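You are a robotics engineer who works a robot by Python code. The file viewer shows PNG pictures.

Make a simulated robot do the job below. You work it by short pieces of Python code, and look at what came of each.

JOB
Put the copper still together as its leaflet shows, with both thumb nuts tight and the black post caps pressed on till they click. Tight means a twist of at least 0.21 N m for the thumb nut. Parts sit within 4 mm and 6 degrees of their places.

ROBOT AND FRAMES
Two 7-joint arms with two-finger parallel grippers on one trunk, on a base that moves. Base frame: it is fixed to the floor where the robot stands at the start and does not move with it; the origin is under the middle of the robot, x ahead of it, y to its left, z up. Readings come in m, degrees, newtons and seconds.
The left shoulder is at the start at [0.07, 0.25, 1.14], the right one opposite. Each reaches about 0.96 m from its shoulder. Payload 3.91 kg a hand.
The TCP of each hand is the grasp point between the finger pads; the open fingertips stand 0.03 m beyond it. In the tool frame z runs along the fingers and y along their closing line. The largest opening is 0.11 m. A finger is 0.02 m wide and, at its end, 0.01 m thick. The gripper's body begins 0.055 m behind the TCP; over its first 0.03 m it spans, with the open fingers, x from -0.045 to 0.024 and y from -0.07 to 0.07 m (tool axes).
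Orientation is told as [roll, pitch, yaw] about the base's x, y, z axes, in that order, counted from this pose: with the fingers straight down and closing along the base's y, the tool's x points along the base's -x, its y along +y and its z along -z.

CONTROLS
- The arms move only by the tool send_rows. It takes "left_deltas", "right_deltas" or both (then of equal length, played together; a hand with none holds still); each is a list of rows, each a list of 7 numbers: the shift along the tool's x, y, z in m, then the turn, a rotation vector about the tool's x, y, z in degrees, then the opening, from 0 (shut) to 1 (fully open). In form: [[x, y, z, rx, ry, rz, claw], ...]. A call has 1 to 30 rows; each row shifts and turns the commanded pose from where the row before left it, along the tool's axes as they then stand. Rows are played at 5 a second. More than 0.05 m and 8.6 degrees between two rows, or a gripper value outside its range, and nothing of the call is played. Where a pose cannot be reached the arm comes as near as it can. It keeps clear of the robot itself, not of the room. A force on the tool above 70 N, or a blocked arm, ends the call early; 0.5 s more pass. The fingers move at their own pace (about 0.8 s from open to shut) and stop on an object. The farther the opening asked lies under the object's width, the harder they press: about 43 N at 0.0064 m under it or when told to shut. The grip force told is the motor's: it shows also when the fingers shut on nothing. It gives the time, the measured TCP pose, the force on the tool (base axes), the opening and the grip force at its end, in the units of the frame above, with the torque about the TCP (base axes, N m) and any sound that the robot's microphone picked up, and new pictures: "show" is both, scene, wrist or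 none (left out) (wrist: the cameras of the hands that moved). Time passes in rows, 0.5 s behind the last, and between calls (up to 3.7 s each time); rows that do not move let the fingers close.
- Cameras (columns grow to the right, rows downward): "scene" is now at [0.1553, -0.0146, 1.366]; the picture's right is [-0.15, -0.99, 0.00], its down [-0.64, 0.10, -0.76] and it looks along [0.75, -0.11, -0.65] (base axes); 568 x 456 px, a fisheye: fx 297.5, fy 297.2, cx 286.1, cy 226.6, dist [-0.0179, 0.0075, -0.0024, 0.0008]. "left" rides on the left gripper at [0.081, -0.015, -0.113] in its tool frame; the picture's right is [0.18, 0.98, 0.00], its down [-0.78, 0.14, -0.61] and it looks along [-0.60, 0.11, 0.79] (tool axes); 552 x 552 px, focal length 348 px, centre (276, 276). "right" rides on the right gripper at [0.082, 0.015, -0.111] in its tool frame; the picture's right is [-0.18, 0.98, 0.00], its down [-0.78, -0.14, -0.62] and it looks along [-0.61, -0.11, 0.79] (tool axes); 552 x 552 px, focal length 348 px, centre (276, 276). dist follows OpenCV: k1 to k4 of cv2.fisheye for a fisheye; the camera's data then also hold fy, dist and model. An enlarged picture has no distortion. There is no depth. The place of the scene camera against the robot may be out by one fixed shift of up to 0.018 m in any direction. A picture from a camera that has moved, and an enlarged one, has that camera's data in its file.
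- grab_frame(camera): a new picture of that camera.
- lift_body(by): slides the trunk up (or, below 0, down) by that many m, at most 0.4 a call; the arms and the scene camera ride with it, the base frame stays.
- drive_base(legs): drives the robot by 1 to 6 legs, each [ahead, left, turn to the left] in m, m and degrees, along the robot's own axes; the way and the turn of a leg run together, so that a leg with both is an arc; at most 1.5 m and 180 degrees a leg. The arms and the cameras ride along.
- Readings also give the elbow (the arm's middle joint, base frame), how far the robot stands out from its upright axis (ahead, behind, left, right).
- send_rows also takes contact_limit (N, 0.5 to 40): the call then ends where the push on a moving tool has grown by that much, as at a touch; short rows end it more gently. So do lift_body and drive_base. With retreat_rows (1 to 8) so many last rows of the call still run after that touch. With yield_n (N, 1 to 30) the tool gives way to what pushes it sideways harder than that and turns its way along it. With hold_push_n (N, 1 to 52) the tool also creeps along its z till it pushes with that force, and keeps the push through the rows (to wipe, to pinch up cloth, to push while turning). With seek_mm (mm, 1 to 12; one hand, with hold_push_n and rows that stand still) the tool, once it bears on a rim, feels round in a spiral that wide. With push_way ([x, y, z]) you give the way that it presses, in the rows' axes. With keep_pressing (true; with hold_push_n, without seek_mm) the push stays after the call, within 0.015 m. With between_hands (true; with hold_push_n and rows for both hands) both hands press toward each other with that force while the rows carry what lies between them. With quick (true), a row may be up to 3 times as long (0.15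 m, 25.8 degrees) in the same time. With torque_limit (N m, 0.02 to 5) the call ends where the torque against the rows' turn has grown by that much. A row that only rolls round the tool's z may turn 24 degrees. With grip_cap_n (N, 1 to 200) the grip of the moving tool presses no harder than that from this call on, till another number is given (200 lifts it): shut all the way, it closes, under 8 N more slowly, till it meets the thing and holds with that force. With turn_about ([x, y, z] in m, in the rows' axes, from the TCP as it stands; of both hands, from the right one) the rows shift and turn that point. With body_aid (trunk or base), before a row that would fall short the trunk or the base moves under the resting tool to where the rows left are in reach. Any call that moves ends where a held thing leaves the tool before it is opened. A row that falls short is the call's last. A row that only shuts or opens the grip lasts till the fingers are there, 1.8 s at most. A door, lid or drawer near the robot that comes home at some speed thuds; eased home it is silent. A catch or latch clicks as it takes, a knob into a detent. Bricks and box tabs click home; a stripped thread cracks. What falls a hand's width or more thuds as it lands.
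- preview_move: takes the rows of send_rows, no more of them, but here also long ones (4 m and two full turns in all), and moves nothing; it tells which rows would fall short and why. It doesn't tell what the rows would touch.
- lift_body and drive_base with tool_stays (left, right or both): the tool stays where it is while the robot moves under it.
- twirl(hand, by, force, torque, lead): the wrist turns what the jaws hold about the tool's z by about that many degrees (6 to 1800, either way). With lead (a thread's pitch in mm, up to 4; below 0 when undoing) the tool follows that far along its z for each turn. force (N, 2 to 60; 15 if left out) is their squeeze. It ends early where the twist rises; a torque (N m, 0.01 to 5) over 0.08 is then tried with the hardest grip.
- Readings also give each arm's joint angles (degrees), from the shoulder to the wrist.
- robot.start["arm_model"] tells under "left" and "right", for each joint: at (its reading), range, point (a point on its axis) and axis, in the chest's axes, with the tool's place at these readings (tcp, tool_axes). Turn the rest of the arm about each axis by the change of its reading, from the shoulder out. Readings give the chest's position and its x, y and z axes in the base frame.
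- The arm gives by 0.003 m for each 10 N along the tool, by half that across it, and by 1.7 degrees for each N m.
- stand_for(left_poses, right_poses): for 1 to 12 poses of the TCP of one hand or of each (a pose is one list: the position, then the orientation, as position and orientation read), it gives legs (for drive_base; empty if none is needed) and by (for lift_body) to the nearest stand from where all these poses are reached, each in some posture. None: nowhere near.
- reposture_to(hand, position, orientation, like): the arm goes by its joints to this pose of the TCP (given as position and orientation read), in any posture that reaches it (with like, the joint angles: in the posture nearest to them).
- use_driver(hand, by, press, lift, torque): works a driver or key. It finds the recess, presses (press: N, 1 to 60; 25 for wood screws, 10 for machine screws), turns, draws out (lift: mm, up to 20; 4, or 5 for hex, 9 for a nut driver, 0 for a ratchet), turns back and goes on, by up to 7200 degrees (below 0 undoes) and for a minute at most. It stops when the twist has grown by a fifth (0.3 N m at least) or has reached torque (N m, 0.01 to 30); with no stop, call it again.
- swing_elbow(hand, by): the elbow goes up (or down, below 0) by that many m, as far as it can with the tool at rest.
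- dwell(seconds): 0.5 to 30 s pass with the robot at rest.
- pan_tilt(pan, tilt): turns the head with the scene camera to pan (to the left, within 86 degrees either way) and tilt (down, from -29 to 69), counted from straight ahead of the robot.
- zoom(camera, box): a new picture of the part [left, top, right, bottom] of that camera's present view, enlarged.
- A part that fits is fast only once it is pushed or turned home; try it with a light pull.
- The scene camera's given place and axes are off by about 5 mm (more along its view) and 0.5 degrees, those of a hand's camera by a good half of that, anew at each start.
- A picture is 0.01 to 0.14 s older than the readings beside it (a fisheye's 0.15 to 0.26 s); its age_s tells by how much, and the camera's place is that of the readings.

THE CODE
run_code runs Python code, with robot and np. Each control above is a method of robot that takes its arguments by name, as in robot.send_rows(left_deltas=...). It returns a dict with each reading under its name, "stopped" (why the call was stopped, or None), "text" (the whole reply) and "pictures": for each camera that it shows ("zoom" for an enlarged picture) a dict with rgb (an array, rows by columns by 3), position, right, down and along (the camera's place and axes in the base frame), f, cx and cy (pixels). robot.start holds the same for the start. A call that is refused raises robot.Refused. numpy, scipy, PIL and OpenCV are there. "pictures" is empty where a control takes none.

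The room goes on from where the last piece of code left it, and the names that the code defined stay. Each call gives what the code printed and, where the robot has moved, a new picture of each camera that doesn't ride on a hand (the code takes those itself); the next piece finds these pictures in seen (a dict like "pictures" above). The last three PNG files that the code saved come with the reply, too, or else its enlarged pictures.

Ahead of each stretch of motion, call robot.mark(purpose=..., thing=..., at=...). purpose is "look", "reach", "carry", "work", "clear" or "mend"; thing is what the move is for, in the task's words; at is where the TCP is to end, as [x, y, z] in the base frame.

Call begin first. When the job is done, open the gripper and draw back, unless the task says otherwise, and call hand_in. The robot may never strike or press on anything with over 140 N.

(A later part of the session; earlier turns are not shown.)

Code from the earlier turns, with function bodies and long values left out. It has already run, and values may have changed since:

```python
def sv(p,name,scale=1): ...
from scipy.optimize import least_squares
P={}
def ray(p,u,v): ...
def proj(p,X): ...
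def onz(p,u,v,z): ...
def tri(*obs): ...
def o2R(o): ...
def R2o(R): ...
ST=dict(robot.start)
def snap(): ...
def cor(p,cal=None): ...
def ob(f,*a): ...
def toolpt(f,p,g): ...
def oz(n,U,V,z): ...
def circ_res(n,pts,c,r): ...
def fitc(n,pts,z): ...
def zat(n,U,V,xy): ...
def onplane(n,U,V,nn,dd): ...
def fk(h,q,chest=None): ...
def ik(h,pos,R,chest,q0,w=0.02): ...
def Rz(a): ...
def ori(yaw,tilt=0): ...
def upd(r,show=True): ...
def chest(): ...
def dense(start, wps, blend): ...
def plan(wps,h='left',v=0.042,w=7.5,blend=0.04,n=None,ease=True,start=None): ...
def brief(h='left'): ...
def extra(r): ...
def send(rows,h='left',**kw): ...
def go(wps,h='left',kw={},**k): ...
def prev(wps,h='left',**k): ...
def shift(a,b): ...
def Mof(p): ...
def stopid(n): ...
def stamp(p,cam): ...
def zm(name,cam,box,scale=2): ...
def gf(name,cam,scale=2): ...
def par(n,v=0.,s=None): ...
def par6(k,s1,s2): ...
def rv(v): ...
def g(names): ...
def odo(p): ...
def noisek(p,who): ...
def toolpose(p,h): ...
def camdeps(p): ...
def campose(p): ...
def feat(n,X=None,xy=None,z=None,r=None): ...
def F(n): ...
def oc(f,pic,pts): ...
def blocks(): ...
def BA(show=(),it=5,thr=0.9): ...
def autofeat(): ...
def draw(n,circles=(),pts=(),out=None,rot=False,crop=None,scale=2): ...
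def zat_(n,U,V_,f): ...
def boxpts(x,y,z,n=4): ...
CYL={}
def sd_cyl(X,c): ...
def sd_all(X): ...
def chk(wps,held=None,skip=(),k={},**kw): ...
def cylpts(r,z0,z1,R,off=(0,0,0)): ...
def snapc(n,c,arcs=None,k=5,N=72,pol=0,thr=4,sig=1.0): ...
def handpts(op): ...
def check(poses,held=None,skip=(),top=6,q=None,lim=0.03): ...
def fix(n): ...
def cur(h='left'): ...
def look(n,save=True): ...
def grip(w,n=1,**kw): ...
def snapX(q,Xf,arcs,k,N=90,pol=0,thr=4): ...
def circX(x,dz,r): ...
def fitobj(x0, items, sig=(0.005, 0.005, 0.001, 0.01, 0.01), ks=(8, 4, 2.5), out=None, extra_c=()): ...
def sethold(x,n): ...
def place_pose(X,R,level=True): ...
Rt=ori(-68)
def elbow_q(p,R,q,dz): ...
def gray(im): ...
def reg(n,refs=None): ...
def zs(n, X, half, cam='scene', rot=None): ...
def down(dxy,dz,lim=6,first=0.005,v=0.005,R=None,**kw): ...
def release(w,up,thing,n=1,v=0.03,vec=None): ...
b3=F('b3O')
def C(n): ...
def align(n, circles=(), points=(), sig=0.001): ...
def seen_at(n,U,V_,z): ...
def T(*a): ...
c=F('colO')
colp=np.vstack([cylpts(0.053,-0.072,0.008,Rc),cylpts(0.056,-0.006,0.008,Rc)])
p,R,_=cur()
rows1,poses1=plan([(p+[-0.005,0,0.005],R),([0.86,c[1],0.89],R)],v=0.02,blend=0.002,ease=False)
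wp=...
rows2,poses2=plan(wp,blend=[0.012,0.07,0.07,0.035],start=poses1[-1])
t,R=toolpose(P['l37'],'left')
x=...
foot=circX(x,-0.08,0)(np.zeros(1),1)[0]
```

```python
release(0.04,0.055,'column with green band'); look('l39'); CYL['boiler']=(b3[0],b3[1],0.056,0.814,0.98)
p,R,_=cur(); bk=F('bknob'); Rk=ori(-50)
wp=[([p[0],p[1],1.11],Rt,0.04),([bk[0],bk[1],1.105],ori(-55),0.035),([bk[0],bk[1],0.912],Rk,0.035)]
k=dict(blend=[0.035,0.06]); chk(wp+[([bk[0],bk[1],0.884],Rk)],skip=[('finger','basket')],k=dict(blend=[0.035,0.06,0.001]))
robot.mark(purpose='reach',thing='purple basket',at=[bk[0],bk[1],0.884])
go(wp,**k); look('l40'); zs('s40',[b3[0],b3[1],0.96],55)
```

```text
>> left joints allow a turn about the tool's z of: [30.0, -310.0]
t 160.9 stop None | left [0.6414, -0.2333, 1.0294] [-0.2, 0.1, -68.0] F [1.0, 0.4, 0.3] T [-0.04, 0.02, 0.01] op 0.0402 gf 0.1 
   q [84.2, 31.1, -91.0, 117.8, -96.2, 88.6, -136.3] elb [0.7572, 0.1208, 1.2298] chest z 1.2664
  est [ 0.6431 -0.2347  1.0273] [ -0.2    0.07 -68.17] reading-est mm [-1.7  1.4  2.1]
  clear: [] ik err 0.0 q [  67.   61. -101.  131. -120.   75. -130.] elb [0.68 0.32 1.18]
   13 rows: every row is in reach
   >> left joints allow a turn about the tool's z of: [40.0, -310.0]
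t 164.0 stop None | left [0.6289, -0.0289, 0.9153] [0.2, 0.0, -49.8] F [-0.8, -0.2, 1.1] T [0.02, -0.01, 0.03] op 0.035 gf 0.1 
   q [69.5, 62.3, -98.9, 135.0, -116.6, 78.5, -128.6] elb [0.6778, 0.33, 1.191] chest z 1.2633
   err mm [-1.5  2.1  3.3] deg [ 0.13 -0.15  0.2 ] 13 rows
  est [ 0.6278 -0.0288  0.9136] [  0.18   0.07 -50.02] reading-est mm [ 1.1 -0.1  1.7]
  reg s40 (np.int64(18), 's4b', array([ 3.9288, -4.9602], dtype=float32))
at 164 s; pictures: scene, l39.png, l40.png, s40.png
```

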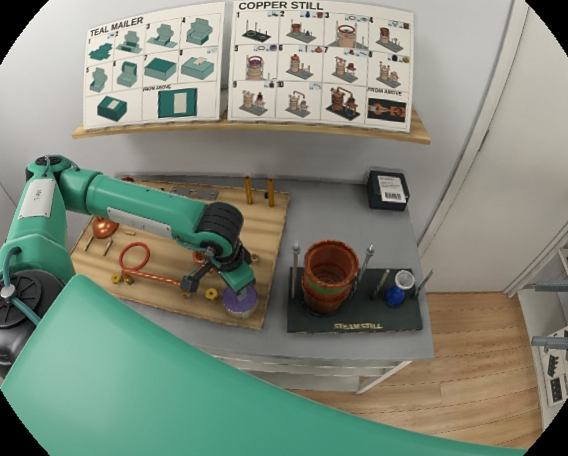

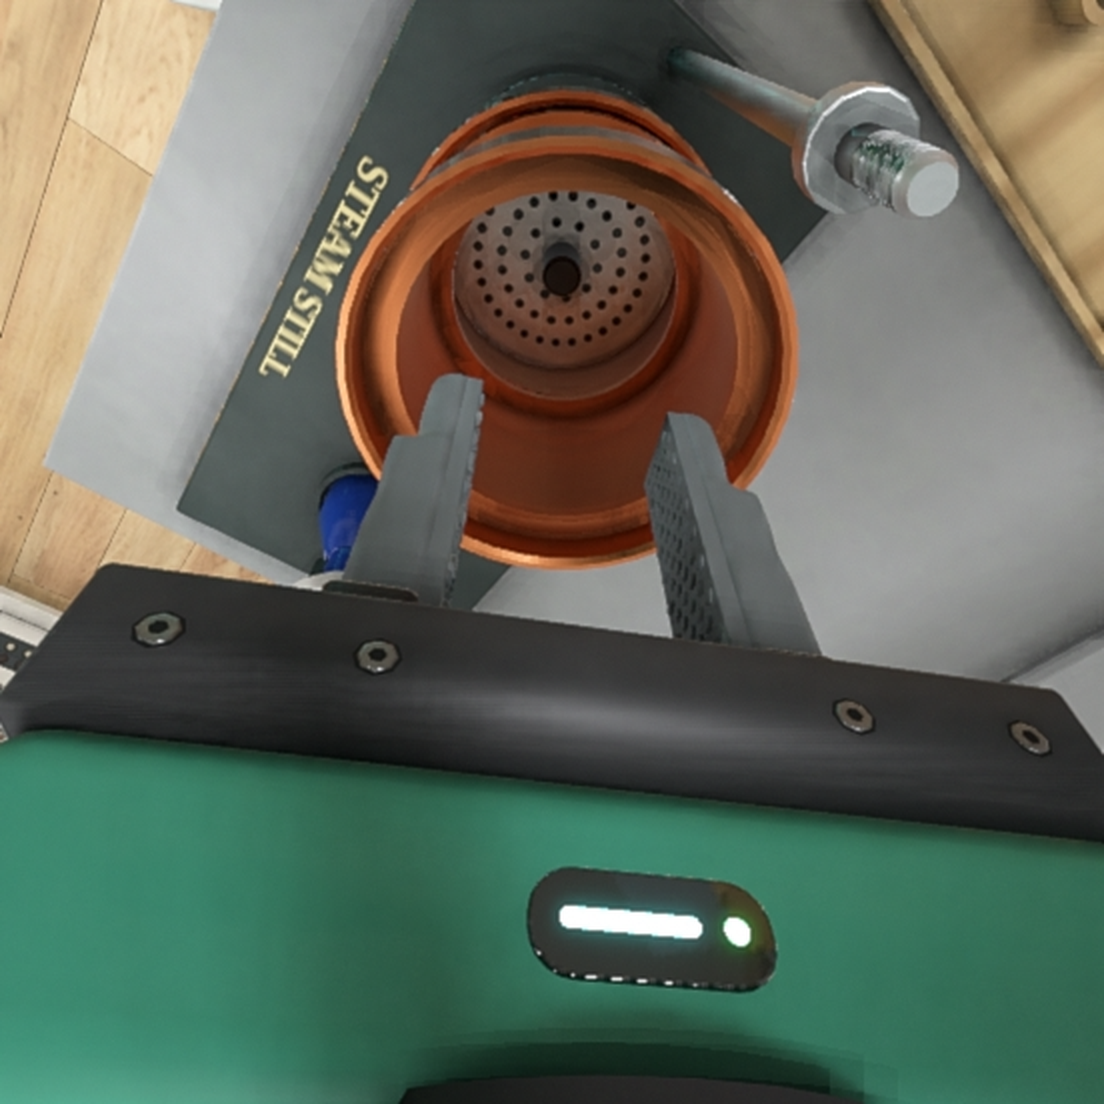

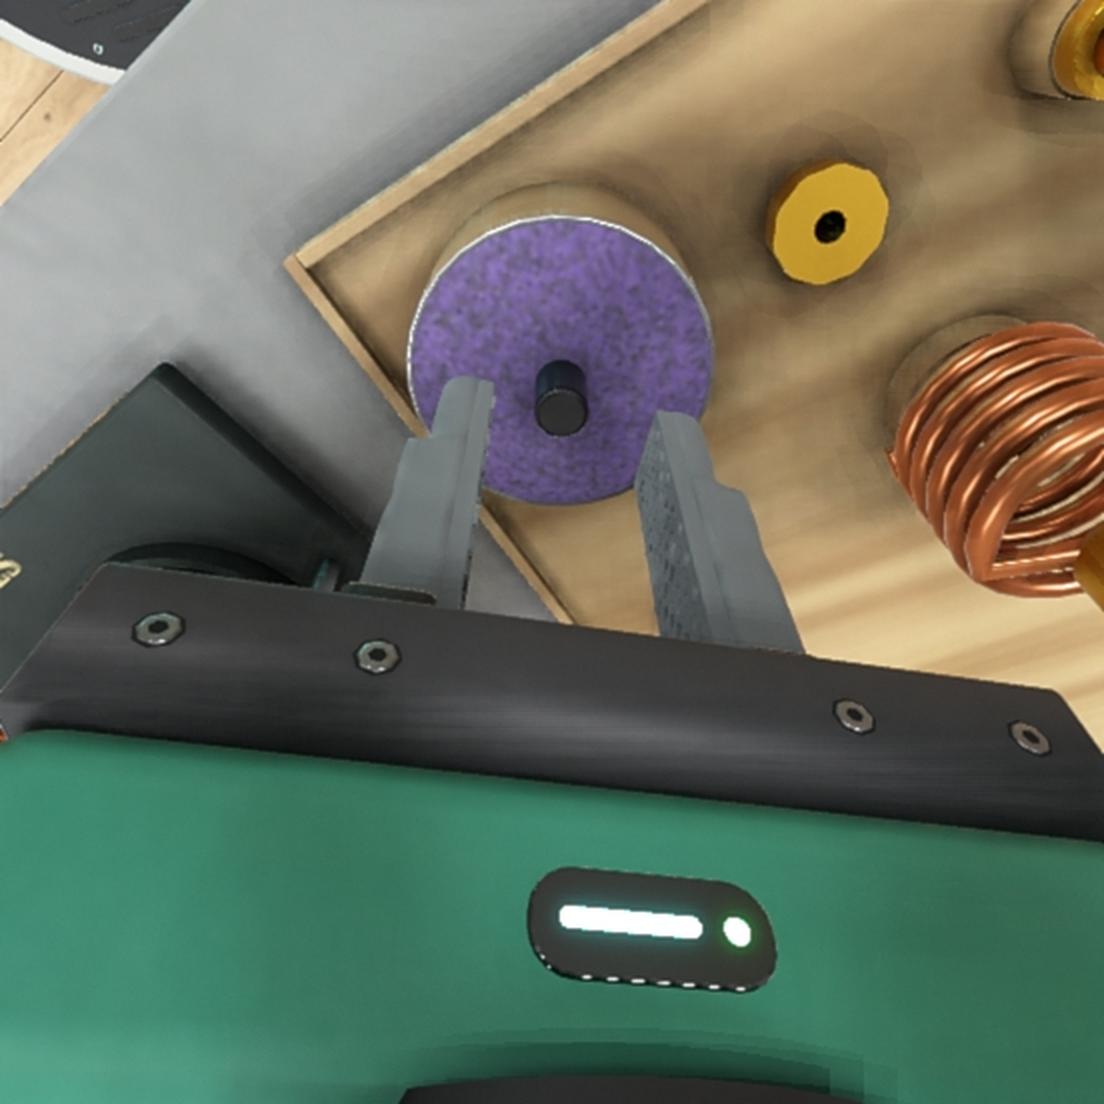

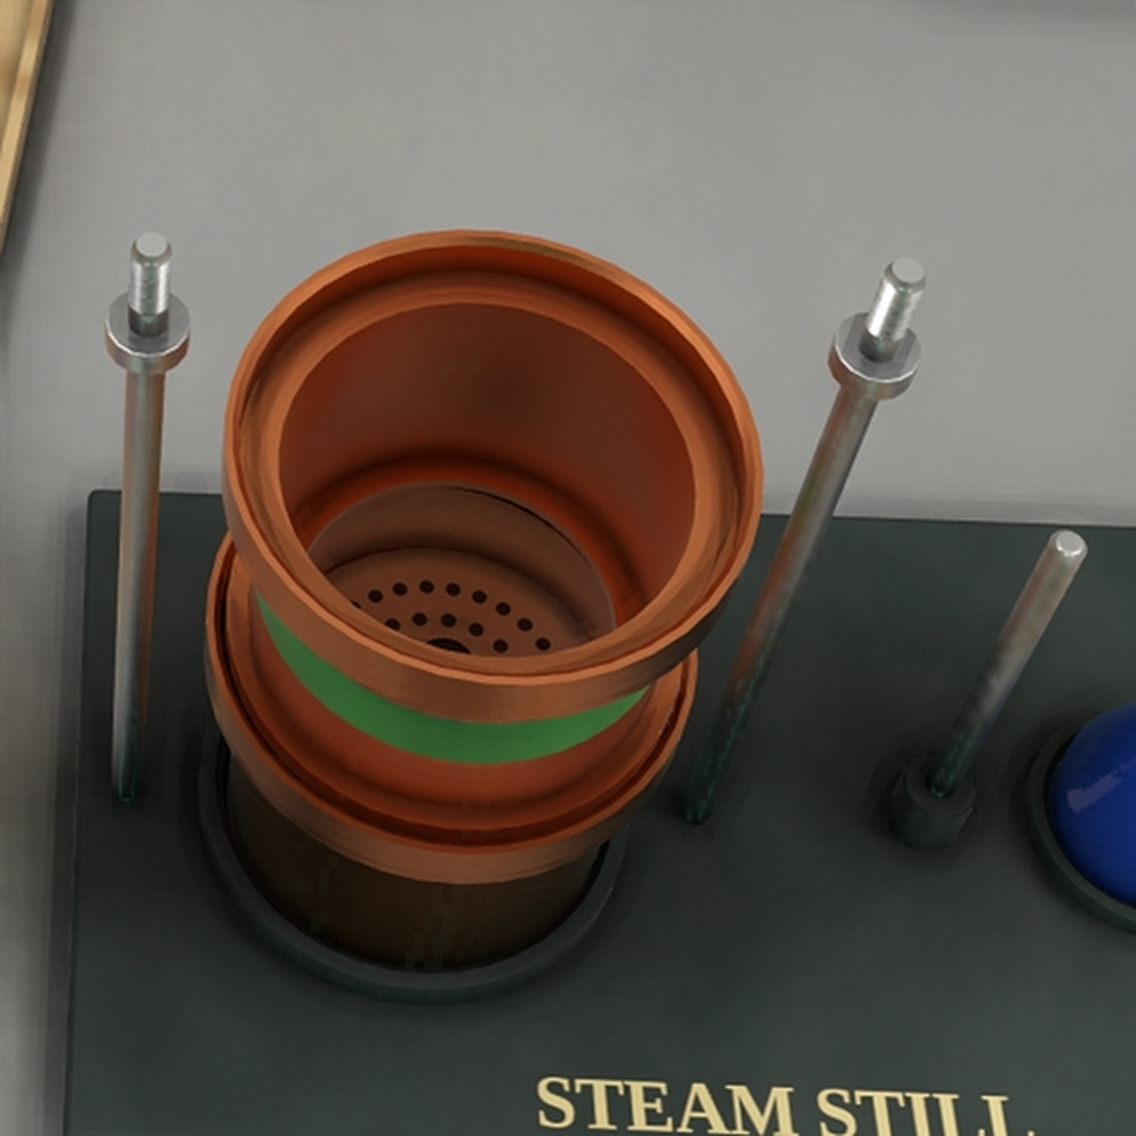

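```python
print({k:np.round(np.hstack([np.ravel(x) for x in v]),4).tolist() for k,v in CYL.items()})
```

```text
{'rod1': [0.6456, -0.1582, 0.004, 0.81, 1.046], 'rod1c': [0.6456, -0.1582, 0.0085, 1.012, 1.022], 'rod2': [0.6371, -0.3025, 0.004, 0.81, 1.046], 'rod2c': [0.6371, -0.3025, 0.0085, 1.012, 1.022], 'post1': [0.6337, -0.3593, 0.004, 0.81, 0.95], 'post2': [0.6272, -0.4715, 0.004, 0.81, 0.95], 'coil': [0.734, 0.062, 0.033, 0.8097, 0.89], 'coilS': [0.734, 0.062, 0.012, 0.8097, 0.926], 'basket': [0.63, -0.03, 0.042, 0.8097, 0.868], 'sp1': [0.9771, -0.0317, 0.008, 0.8097, 0.914], 'sp2': [0.9647, -0.1007, 0.008, 0.8097, 0.914], 'dome': [0.883, 0.46, 0.052, 0.8097, 0.883], 'cup': [1.012, 0.401, 0.04, 0.8097, 0.885], 'pipe0': [0.6837, 0.296, 0.011, 0.8097, 0.875], 'pipe1': [0.6809, 0.2795, 0.011, 0.8097, 0.875], 'pipe2': [0.6781, 0.263, 0.011, 0.8097, 0.875], 'pipe3': [0.6752, 0.2465, 0.011, 0.8097, 0.875], 'pipe4': [0.6724, 0.23, 0.011, 0.8097, 0.875], 'pipe5': [0.6696, 0.2135, 0.011, 0.8097, 0.875], 'pipe6': [0.6668, 0.1969, 0.011, 0.8097, 0.875], 'pipe7': [0.664, 0.1804, 0.011, 0.8097, 0.875], 'pipe8': [0.6612, 0.1639, 0.011, 0.8097, 0.875], 'pipe9': [0.6583, 0.1474, 0.011, 0.8097, 0.875], 'pipe10': [0.6555, 0.1309, 0.011, 0.8097, 0.875], 'pipe11': [0.6527, 0.1144, 0.011, 0.8097, 0.875], 'boiler': [0.6417, -0.2322, 0.056, 0.814, 0.98], 'flask': [0.6298, -0.4168, 0.024, 0.814, 0.911]}
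at 164 s; pictures: none, as the robot has not moved
```

```python
import os
print(sorted(f for f in os.listdir('.') if f.endswith('.png')))
print(os.getcwd())
draw('l40',pts=['bknob','nutR'])
```

```text
['l0.png', 'l1.png', 'l12.png', 'l13.png', 'l14.png', 'l15.png', 'l17.png', 'l18.png', 'l19.png', 'l2.png', 'l20.png', 'l20a.png', 'l21.png', 'l21a.png', 'l22.png', 'l23.png', 'l24.png', 'l25.png', 'l26.png', 'l27a.png', 'l28.png', 'l29.png', 'l3.png', 'l30.png', 'l31.png', 'l32.png', 'l34.png', 'l35.png', 'l36.png', 'l37a.png', 'l39.png', 'l3a.png', 'l3b.png', 'l3c.png', 'l40.png', 'l4a.png', 'l4b.png', 'l5.png', 'l5a.png', 'l6.png', 'l7.png', 'l8.png', 'l8a.png', 'l9.png', 'lA.png', 'lB.png', 'leaf.png', 'parts.png', 'r1.png', 'r10.png', 'r10b.png', 'r11.png', 'r15.png', 'r16.png', 'r1a.png', 'r2.png', 'r21.png', 'r27.png', 'r3.png', 'r30.png', 'r32.png', 'r33.png', 'r37.png', 'r38.png', 'r3a.png', 'r3b.png', 'r4a.png', 'r4b.png', 'r5a.png', 'r5b.png', 'r6.png', 'r7.png', 'r8.png', 'r9.png', 'rA.png', 's10.png', 's13.png', 's15.png', 's1a.png', 's1b.png', 's1c.png', 's1d.png', 's1e.png', 's1f.png', 's20.png', 's21.png', 's27.png', 's2a.png', 's2b.png', 's2c.png', 's32.png', 's37.png', 's40.png', 's4a.png', 's4b.png', 's4c.png', 's4d.png', 's5a.png', 's5b.png', 's9.png', 'sA.png', 'sB.png', 'sC.png', 'sD.png', 'sE.png', 'sF.png', 'sG.png', 'sH.png', 'sI.png', 'sJ.png', 'sK.png', 'sL.png', 'wl.png', 'wr.png']
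/workdir/runs/start0
at 164 s; pictures: l40.png
```

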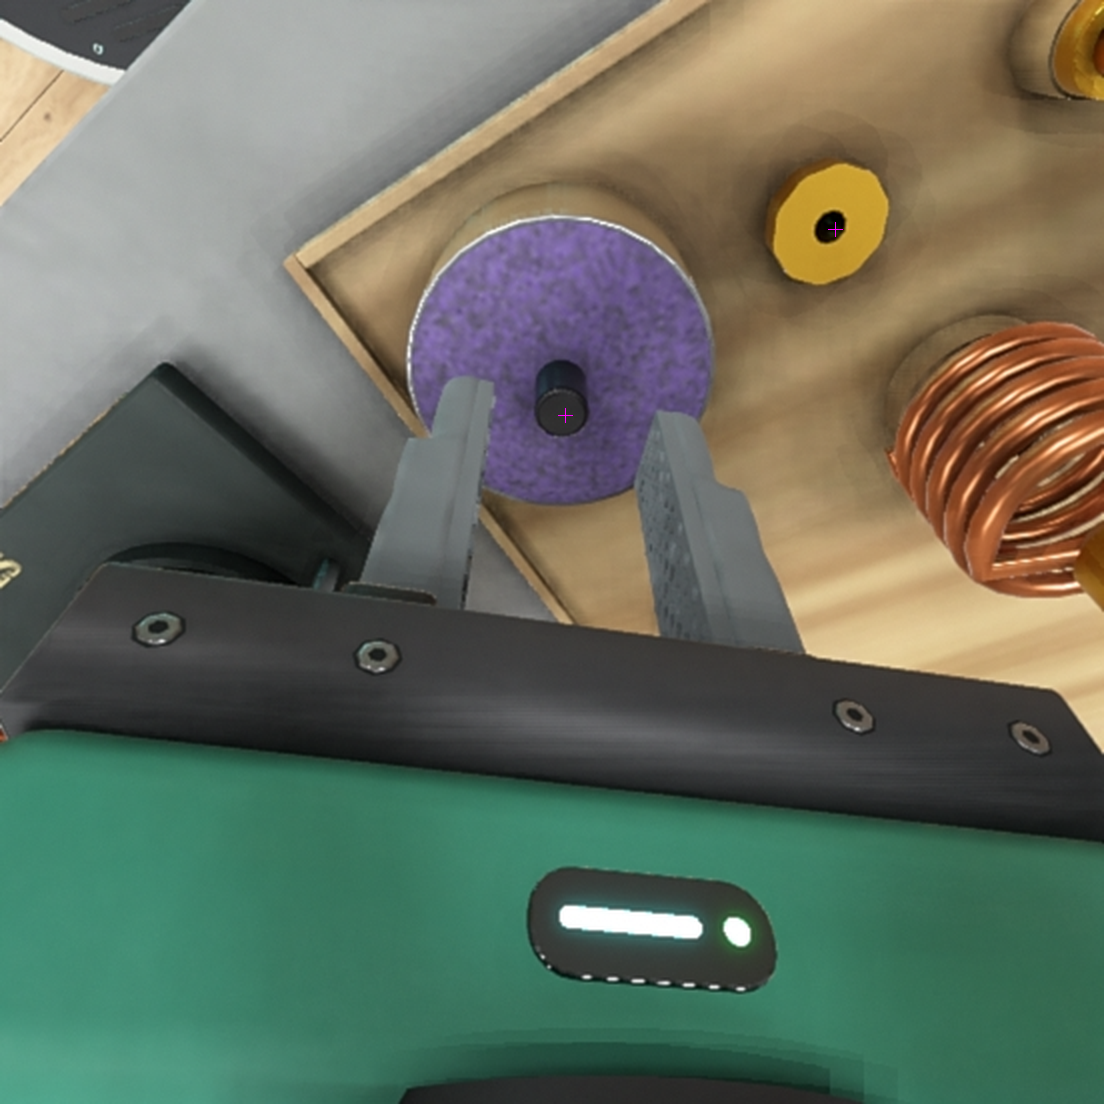

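View /workdir/runs/start0/leaf.png

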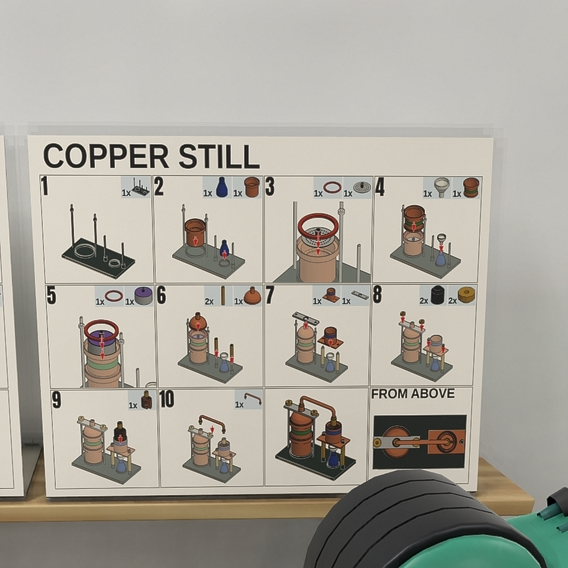

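View /workdir/runs/start0/s40.png

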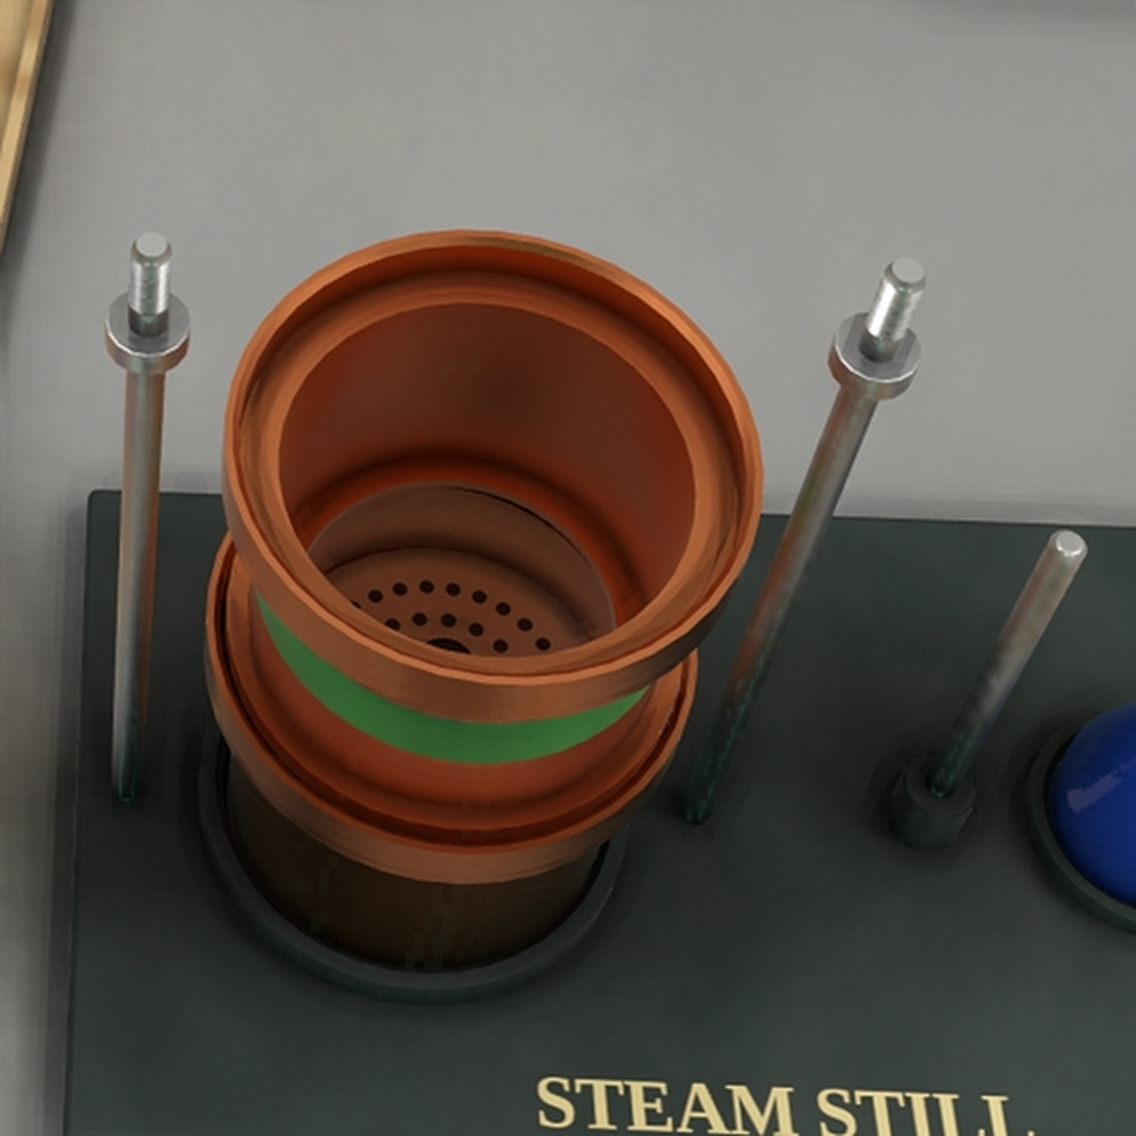

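View /workdir/runs/start0/l39.png

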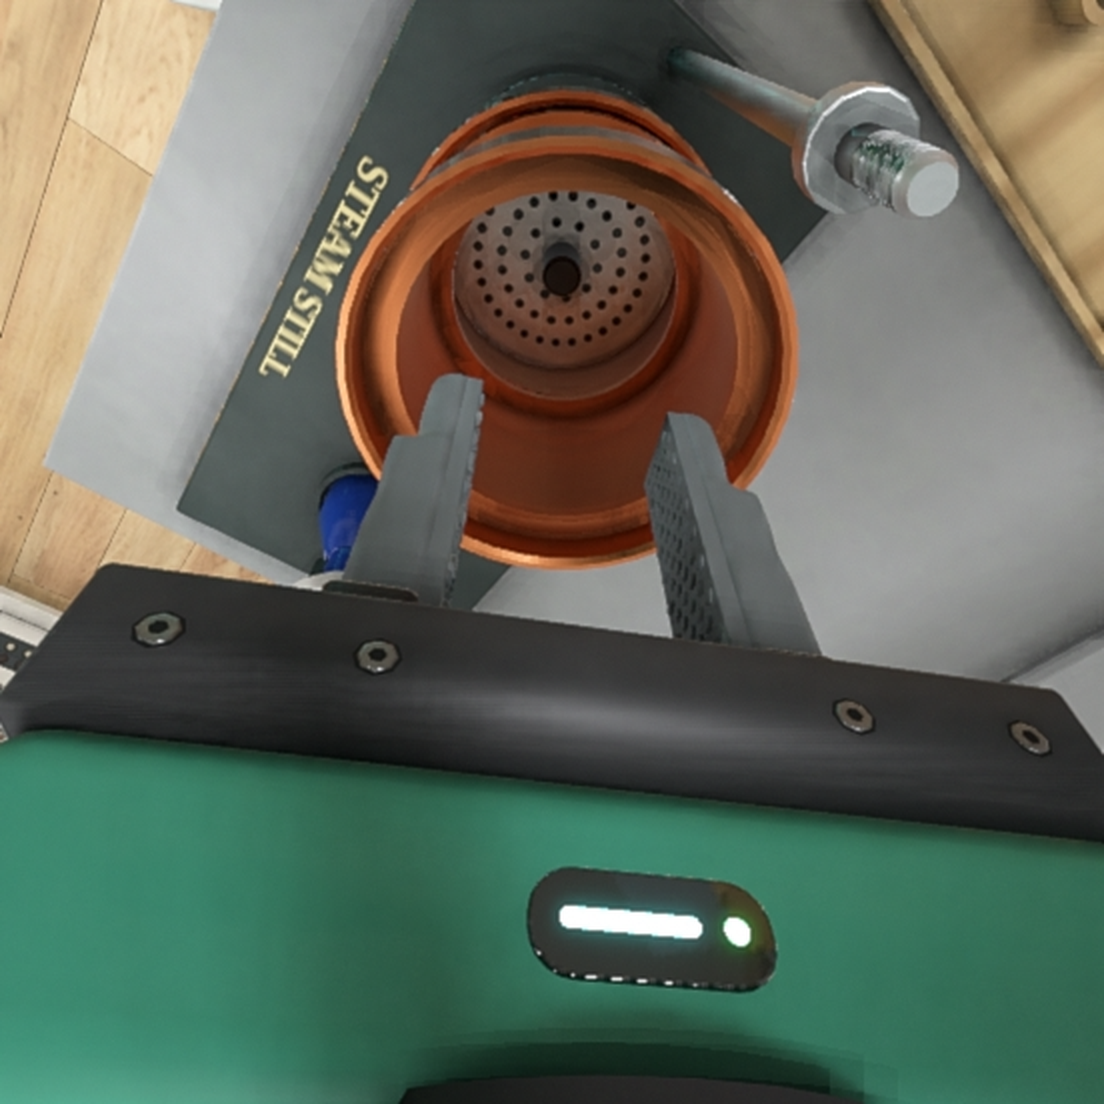

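```python
align('l39',points=[('rod1',932,190)])
align('s40',points=[('rod1',152,244),('rod2',907,270),('post1',1070,544)])
xc=fitobj([0.642,-0.2325,0.9795],[('l39',0,0.0557,[(336,355),(799,350),(565,569),(565,137)],'pts'),('s40',0,0.0557,[(226,450),(764,480),(480,230),(510,680)],'pts')],sig=(0.005,0.005,0.003,0.002,0.002))
Xk=seen_at('l40',561,412,0.867)
for z in (0.845,0.848,0.851,0.854):
    pts=np.array([oz('l40',u,v,z) for u,v in [(407,355),(715,350),(560,215),(560,505),(450,258),(670,252)]])
    s=least_squares(lambda c:np.hypot(pts[:,0]-c[0],pts[:,1]-c[1])-c[2],[0.63,-0.03,0.04]); print(z,s.x.round(4),(s.fun*1e3).round(1))
print(oz('l40',561,386,0.85))
zs('s41',[0.63,-0.03,0.84],35)
```

```text
align l39 [-0.8  1.  -0.3] rms 0.15
  align s40 [-0.  -0.1 -2.8] rms 1.11
  fit [ 0.6411 -0.2322  0.9809] tilt [0.   0.01] sd [0.4 0.4 0.7] [0.1 0.1] n [4, 4] rms 0.69
  seen [ 0.629  -0.0313  0.867 ] from tcp mm [  1.1  -2.5 -46.6]
0.845 [ 0.6302 -0.0319  0.0424] [-0.  -0.2 -0.4  0.   0.1  0.4]
0.848 [ 0.6291 -0.0311  0.0417] [-0.  -0.2 -0.4  0.   0.1  0.4]
0.851 [ 0.628  -0.0302  0.0409] [-0.  -0.2 -0.4  0.   0.1  0.4]
0.854 [ 0.6269 -0.0294  0.0402] [-0.  -0.2 -0.4  0.   0.1  0.4]
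[ 0.6299 -0.0318  0.85  ]
  reg s41 (np.int64(4), 's9', array([  1.8342, -13.622 ], dtype=float32))
at 164 s; pictures: l39.png, s40.png, s41.png
```

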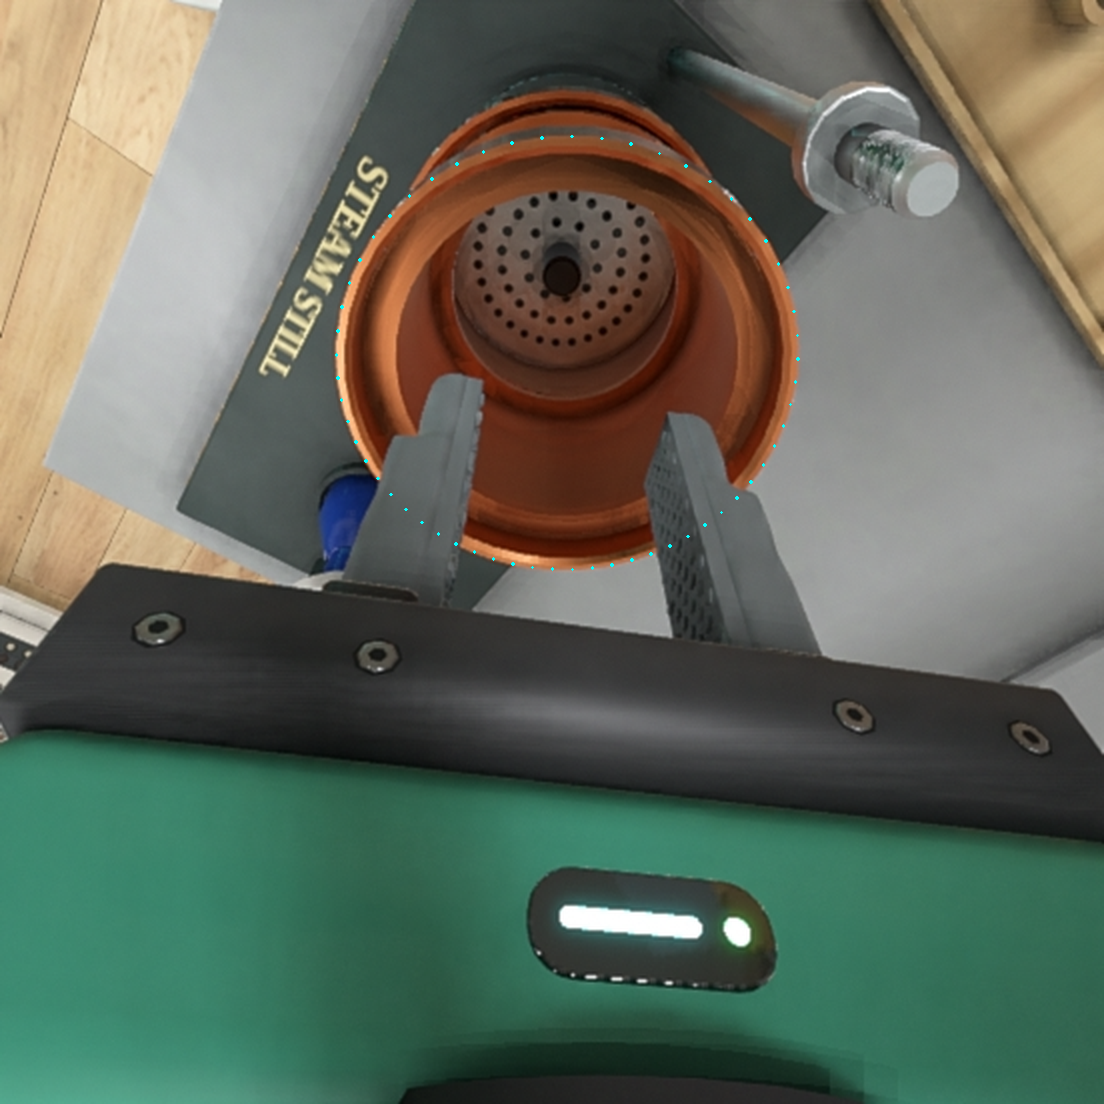

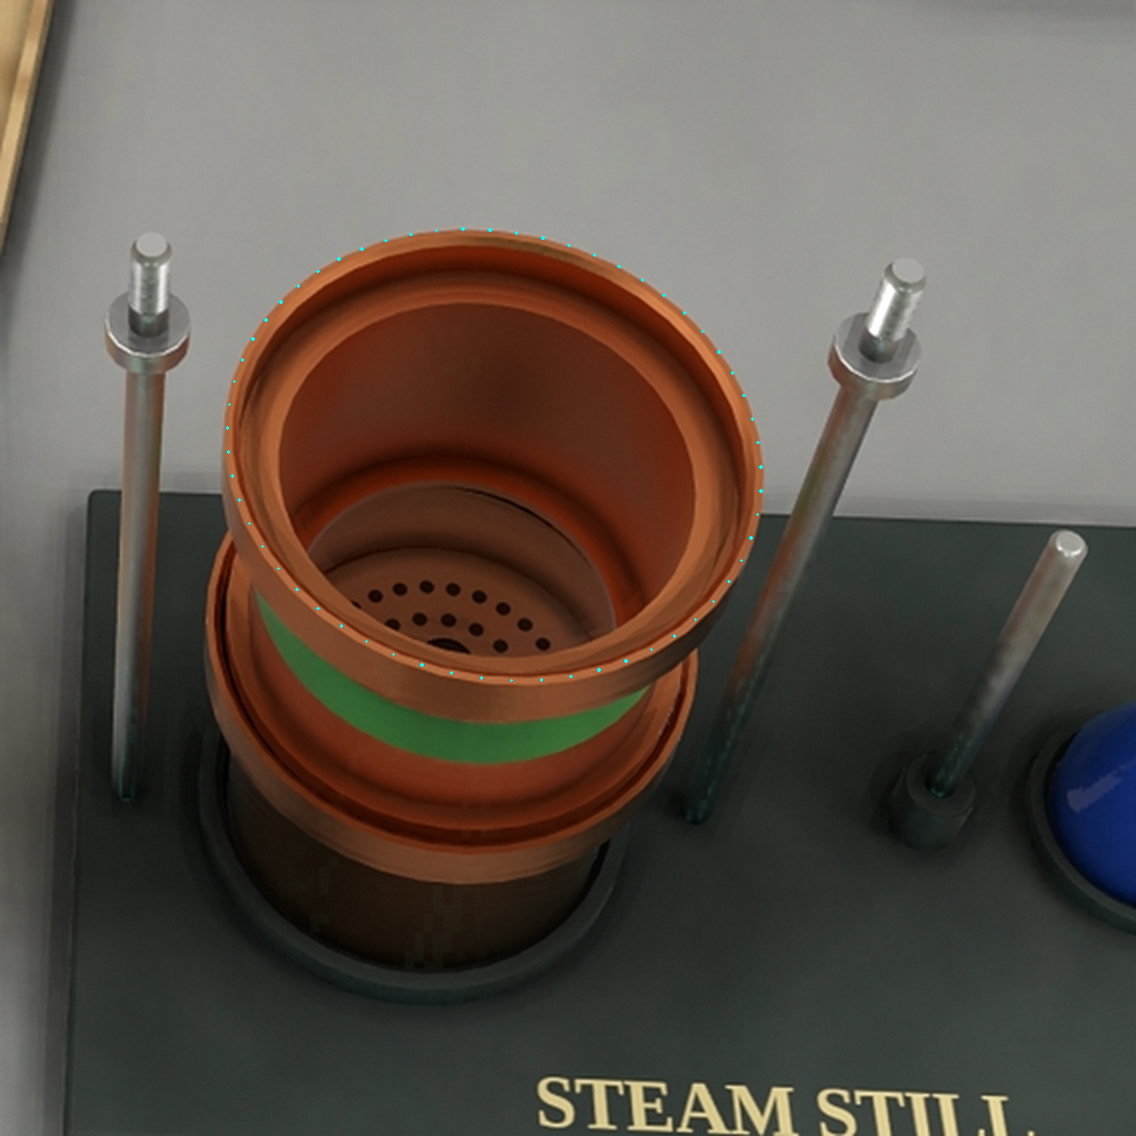

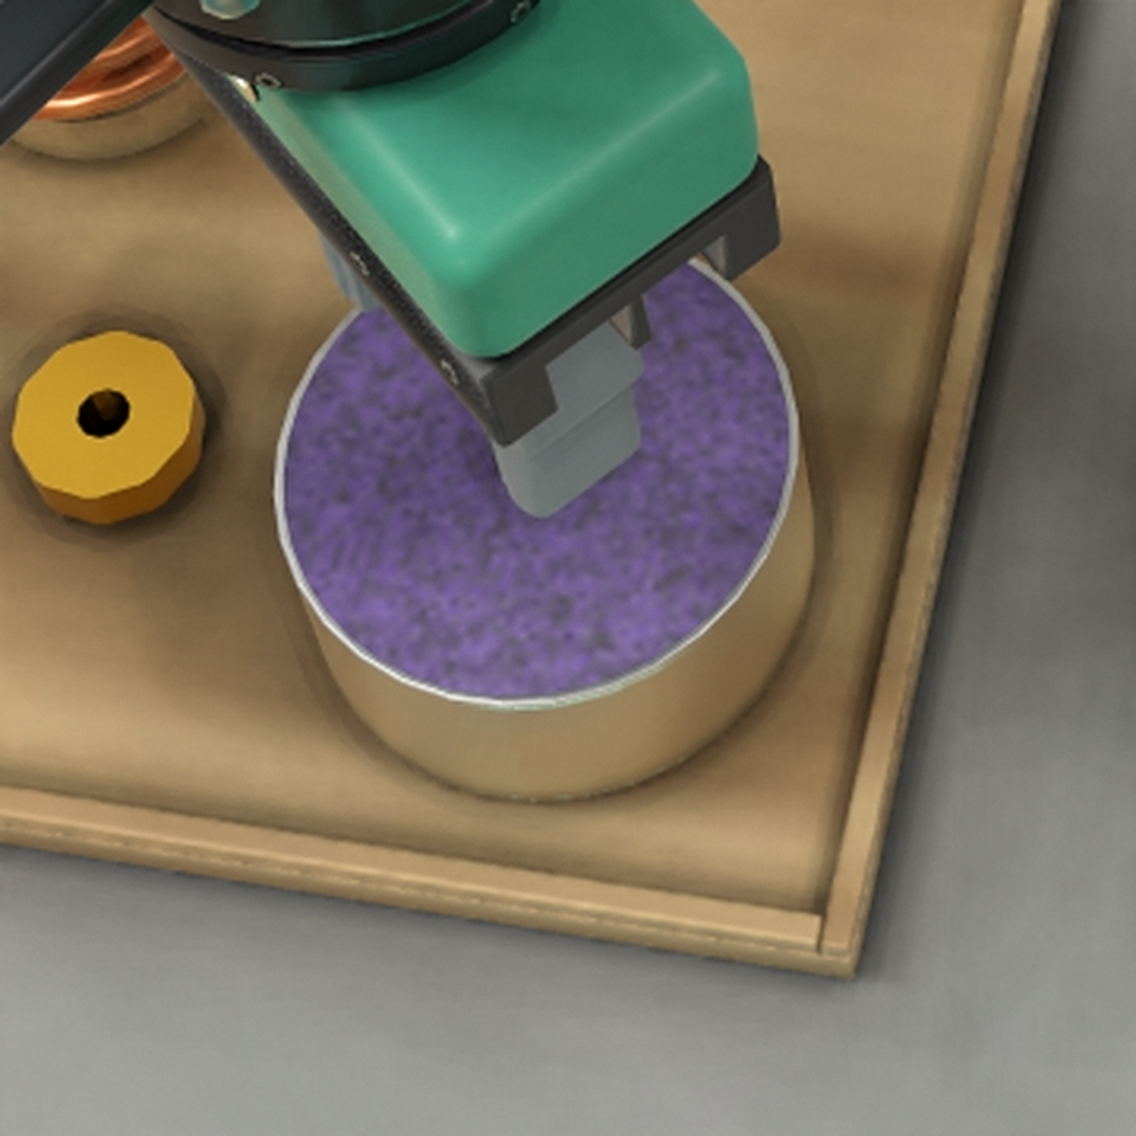

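```python
col=np.r_[0.6413,-0.2323,0.9803,0.0557]
pk=np.array([0.6290,-0.0313,0.8825])
robot.mark(purpose='reach',thing='purple basket',at=pk.tolist())
go([(pk+[0,0,0.012],Rk,0.03),(pk,Rk,0.022)],v=0.015,blend=0.008,kw=dict(contact_limit=6))
if not ST['stopped']:
    send([[0,0,0,0,0,0,0]],grip_cap_n=35)
    print(ST['left_opening'])
    CYL.pop('basket',None)
    p=cur()[0]
    tgt=np.r_[col[:2],1.052]
    wps=[(p+[0,0,0.06],Rk),(np.array([0.632,-0.06,1.14]),ori(-56)),(np.r_[col[:2],1.145],Rt),(tgt,Rt)]
    chk(wps,held=cylpts(0.042,-0.0735,-0.034,Rk),k=dict(blend=0.04))
```

```text
>> left joints allow a turn about the tool's z of: [60.0, -310.0]
t 166.0 stop None | left [0.629, -0.0321, 0.8845] [0.0, 0.0, -49.8] F [-1.0, 0.2, -0.4] T [-0.03, 0.03, -0.01] op 0.0219 gf 0.1 
   q [66.5, 60.7, -100.1, 132.1, -120.0, 75.9, -128.7] elb [0.6786, 0.321, 1.1759] chest z 1.2633
   err mm [ 0.  -0.8  2. ] deg [0.  0.  0.2] 4 rows
   >> left joints allow a turn about the tool's z of: [60.0, -310.0]
t 167.0 stop None | left [0.6291, -0.0317, 0.8843] [0.0, 0.1, -49.8] F [0.2, 1.0, -0.3] T [0.03, 0.02, 0.0] op 0.0129 gf 30.0 
   q [66.5, 60.7, -100.1, 132.0, -119.8, 75.9, -128.8] elb [0.6786, 0.321, 1.1759] chest z 1.2632
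0.0129
  clear: [(('held', 'boiler'), -1, 13), (('held', 'rod2c'), 20, 11), (('held', 'board'), 21, 0), (('held', 'rod1'), 22, 7), (('held', 'rod1c'), 24, 11), (('held', 'rod2'), 25, 11)] ik err 0.0 q [  86.   31.  -89.  118.  -93.   90. -137.] elb [0.76 0.12 1.24]
   14 rows: every row is in reach
at 167 s; pictures: scene
```

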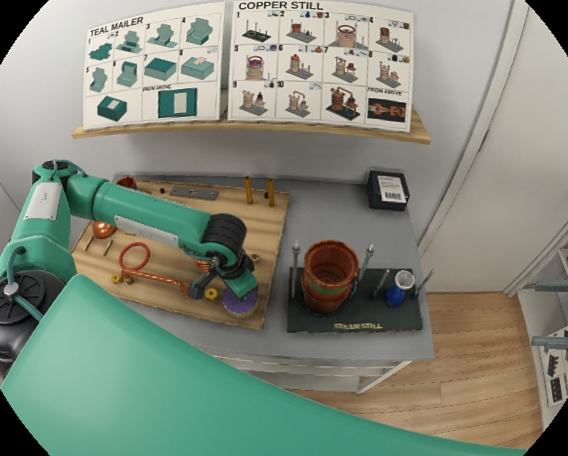

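```python
look('l41',save=False)
tgt=np.r_[col[:2],1.054]
robot.mark(purpose='carry',thing='purple basket',at=[col[0],col[1],0.98])
wps=[(cur()[0]+[0,0,0.06],Rk),(np.array([0.632,-0.06,1.145]),ori(-56)),(np.r_[col[:2],1.15],Rt),(tgt,Rt)]
go(wps,blend=0.04)
look('l42'); zs('s42',[col[0],col[1],0.99],45); zs('r42',[col[0],col[1],0.99],75,cam='right')
```

```text
est [ 0.6299 -0.0323  0.8834] [  0.01   0.11 -49.92] reading-est mm [-0.8  0.6  0.9]
   >> left joints allow a turn about the tool's z of: [30.0, -310.0]
t 170.3 stop None | left [0.6412, -0.2322, 1.0556] [0.1, -0.1, -67.7] F [0.1, -0.8, -0.8] T [-0.03, -0.03, 0.01] op 0.0129 gf 30.0 
   q [86.2, 31.4, -88.8, 118.5, -93.4, 90.6, -135.7] elb [0.7597, 0.1233, 1.2445] chest z 1.2653
   err mm [-0.1  0.1  1.6] deg [-0.05 -0.13  0.3 ] 14 rows
  est [ 0.6426 -0.2338  1.0533] [ -0.08  -0.19 -67.89] reading-est mm [-1.4  1.6  2.3]
  reg s42 (np.int64(12), 's9', array([  2.7052, -10.4752], dtype=float32))
  reg r42 (np.int64(31), 'r9', array([ 0.3227, -0.1221], dtype=float32))
at 170 s; pictures: scene, l42.png, s42.png, r42.png
```

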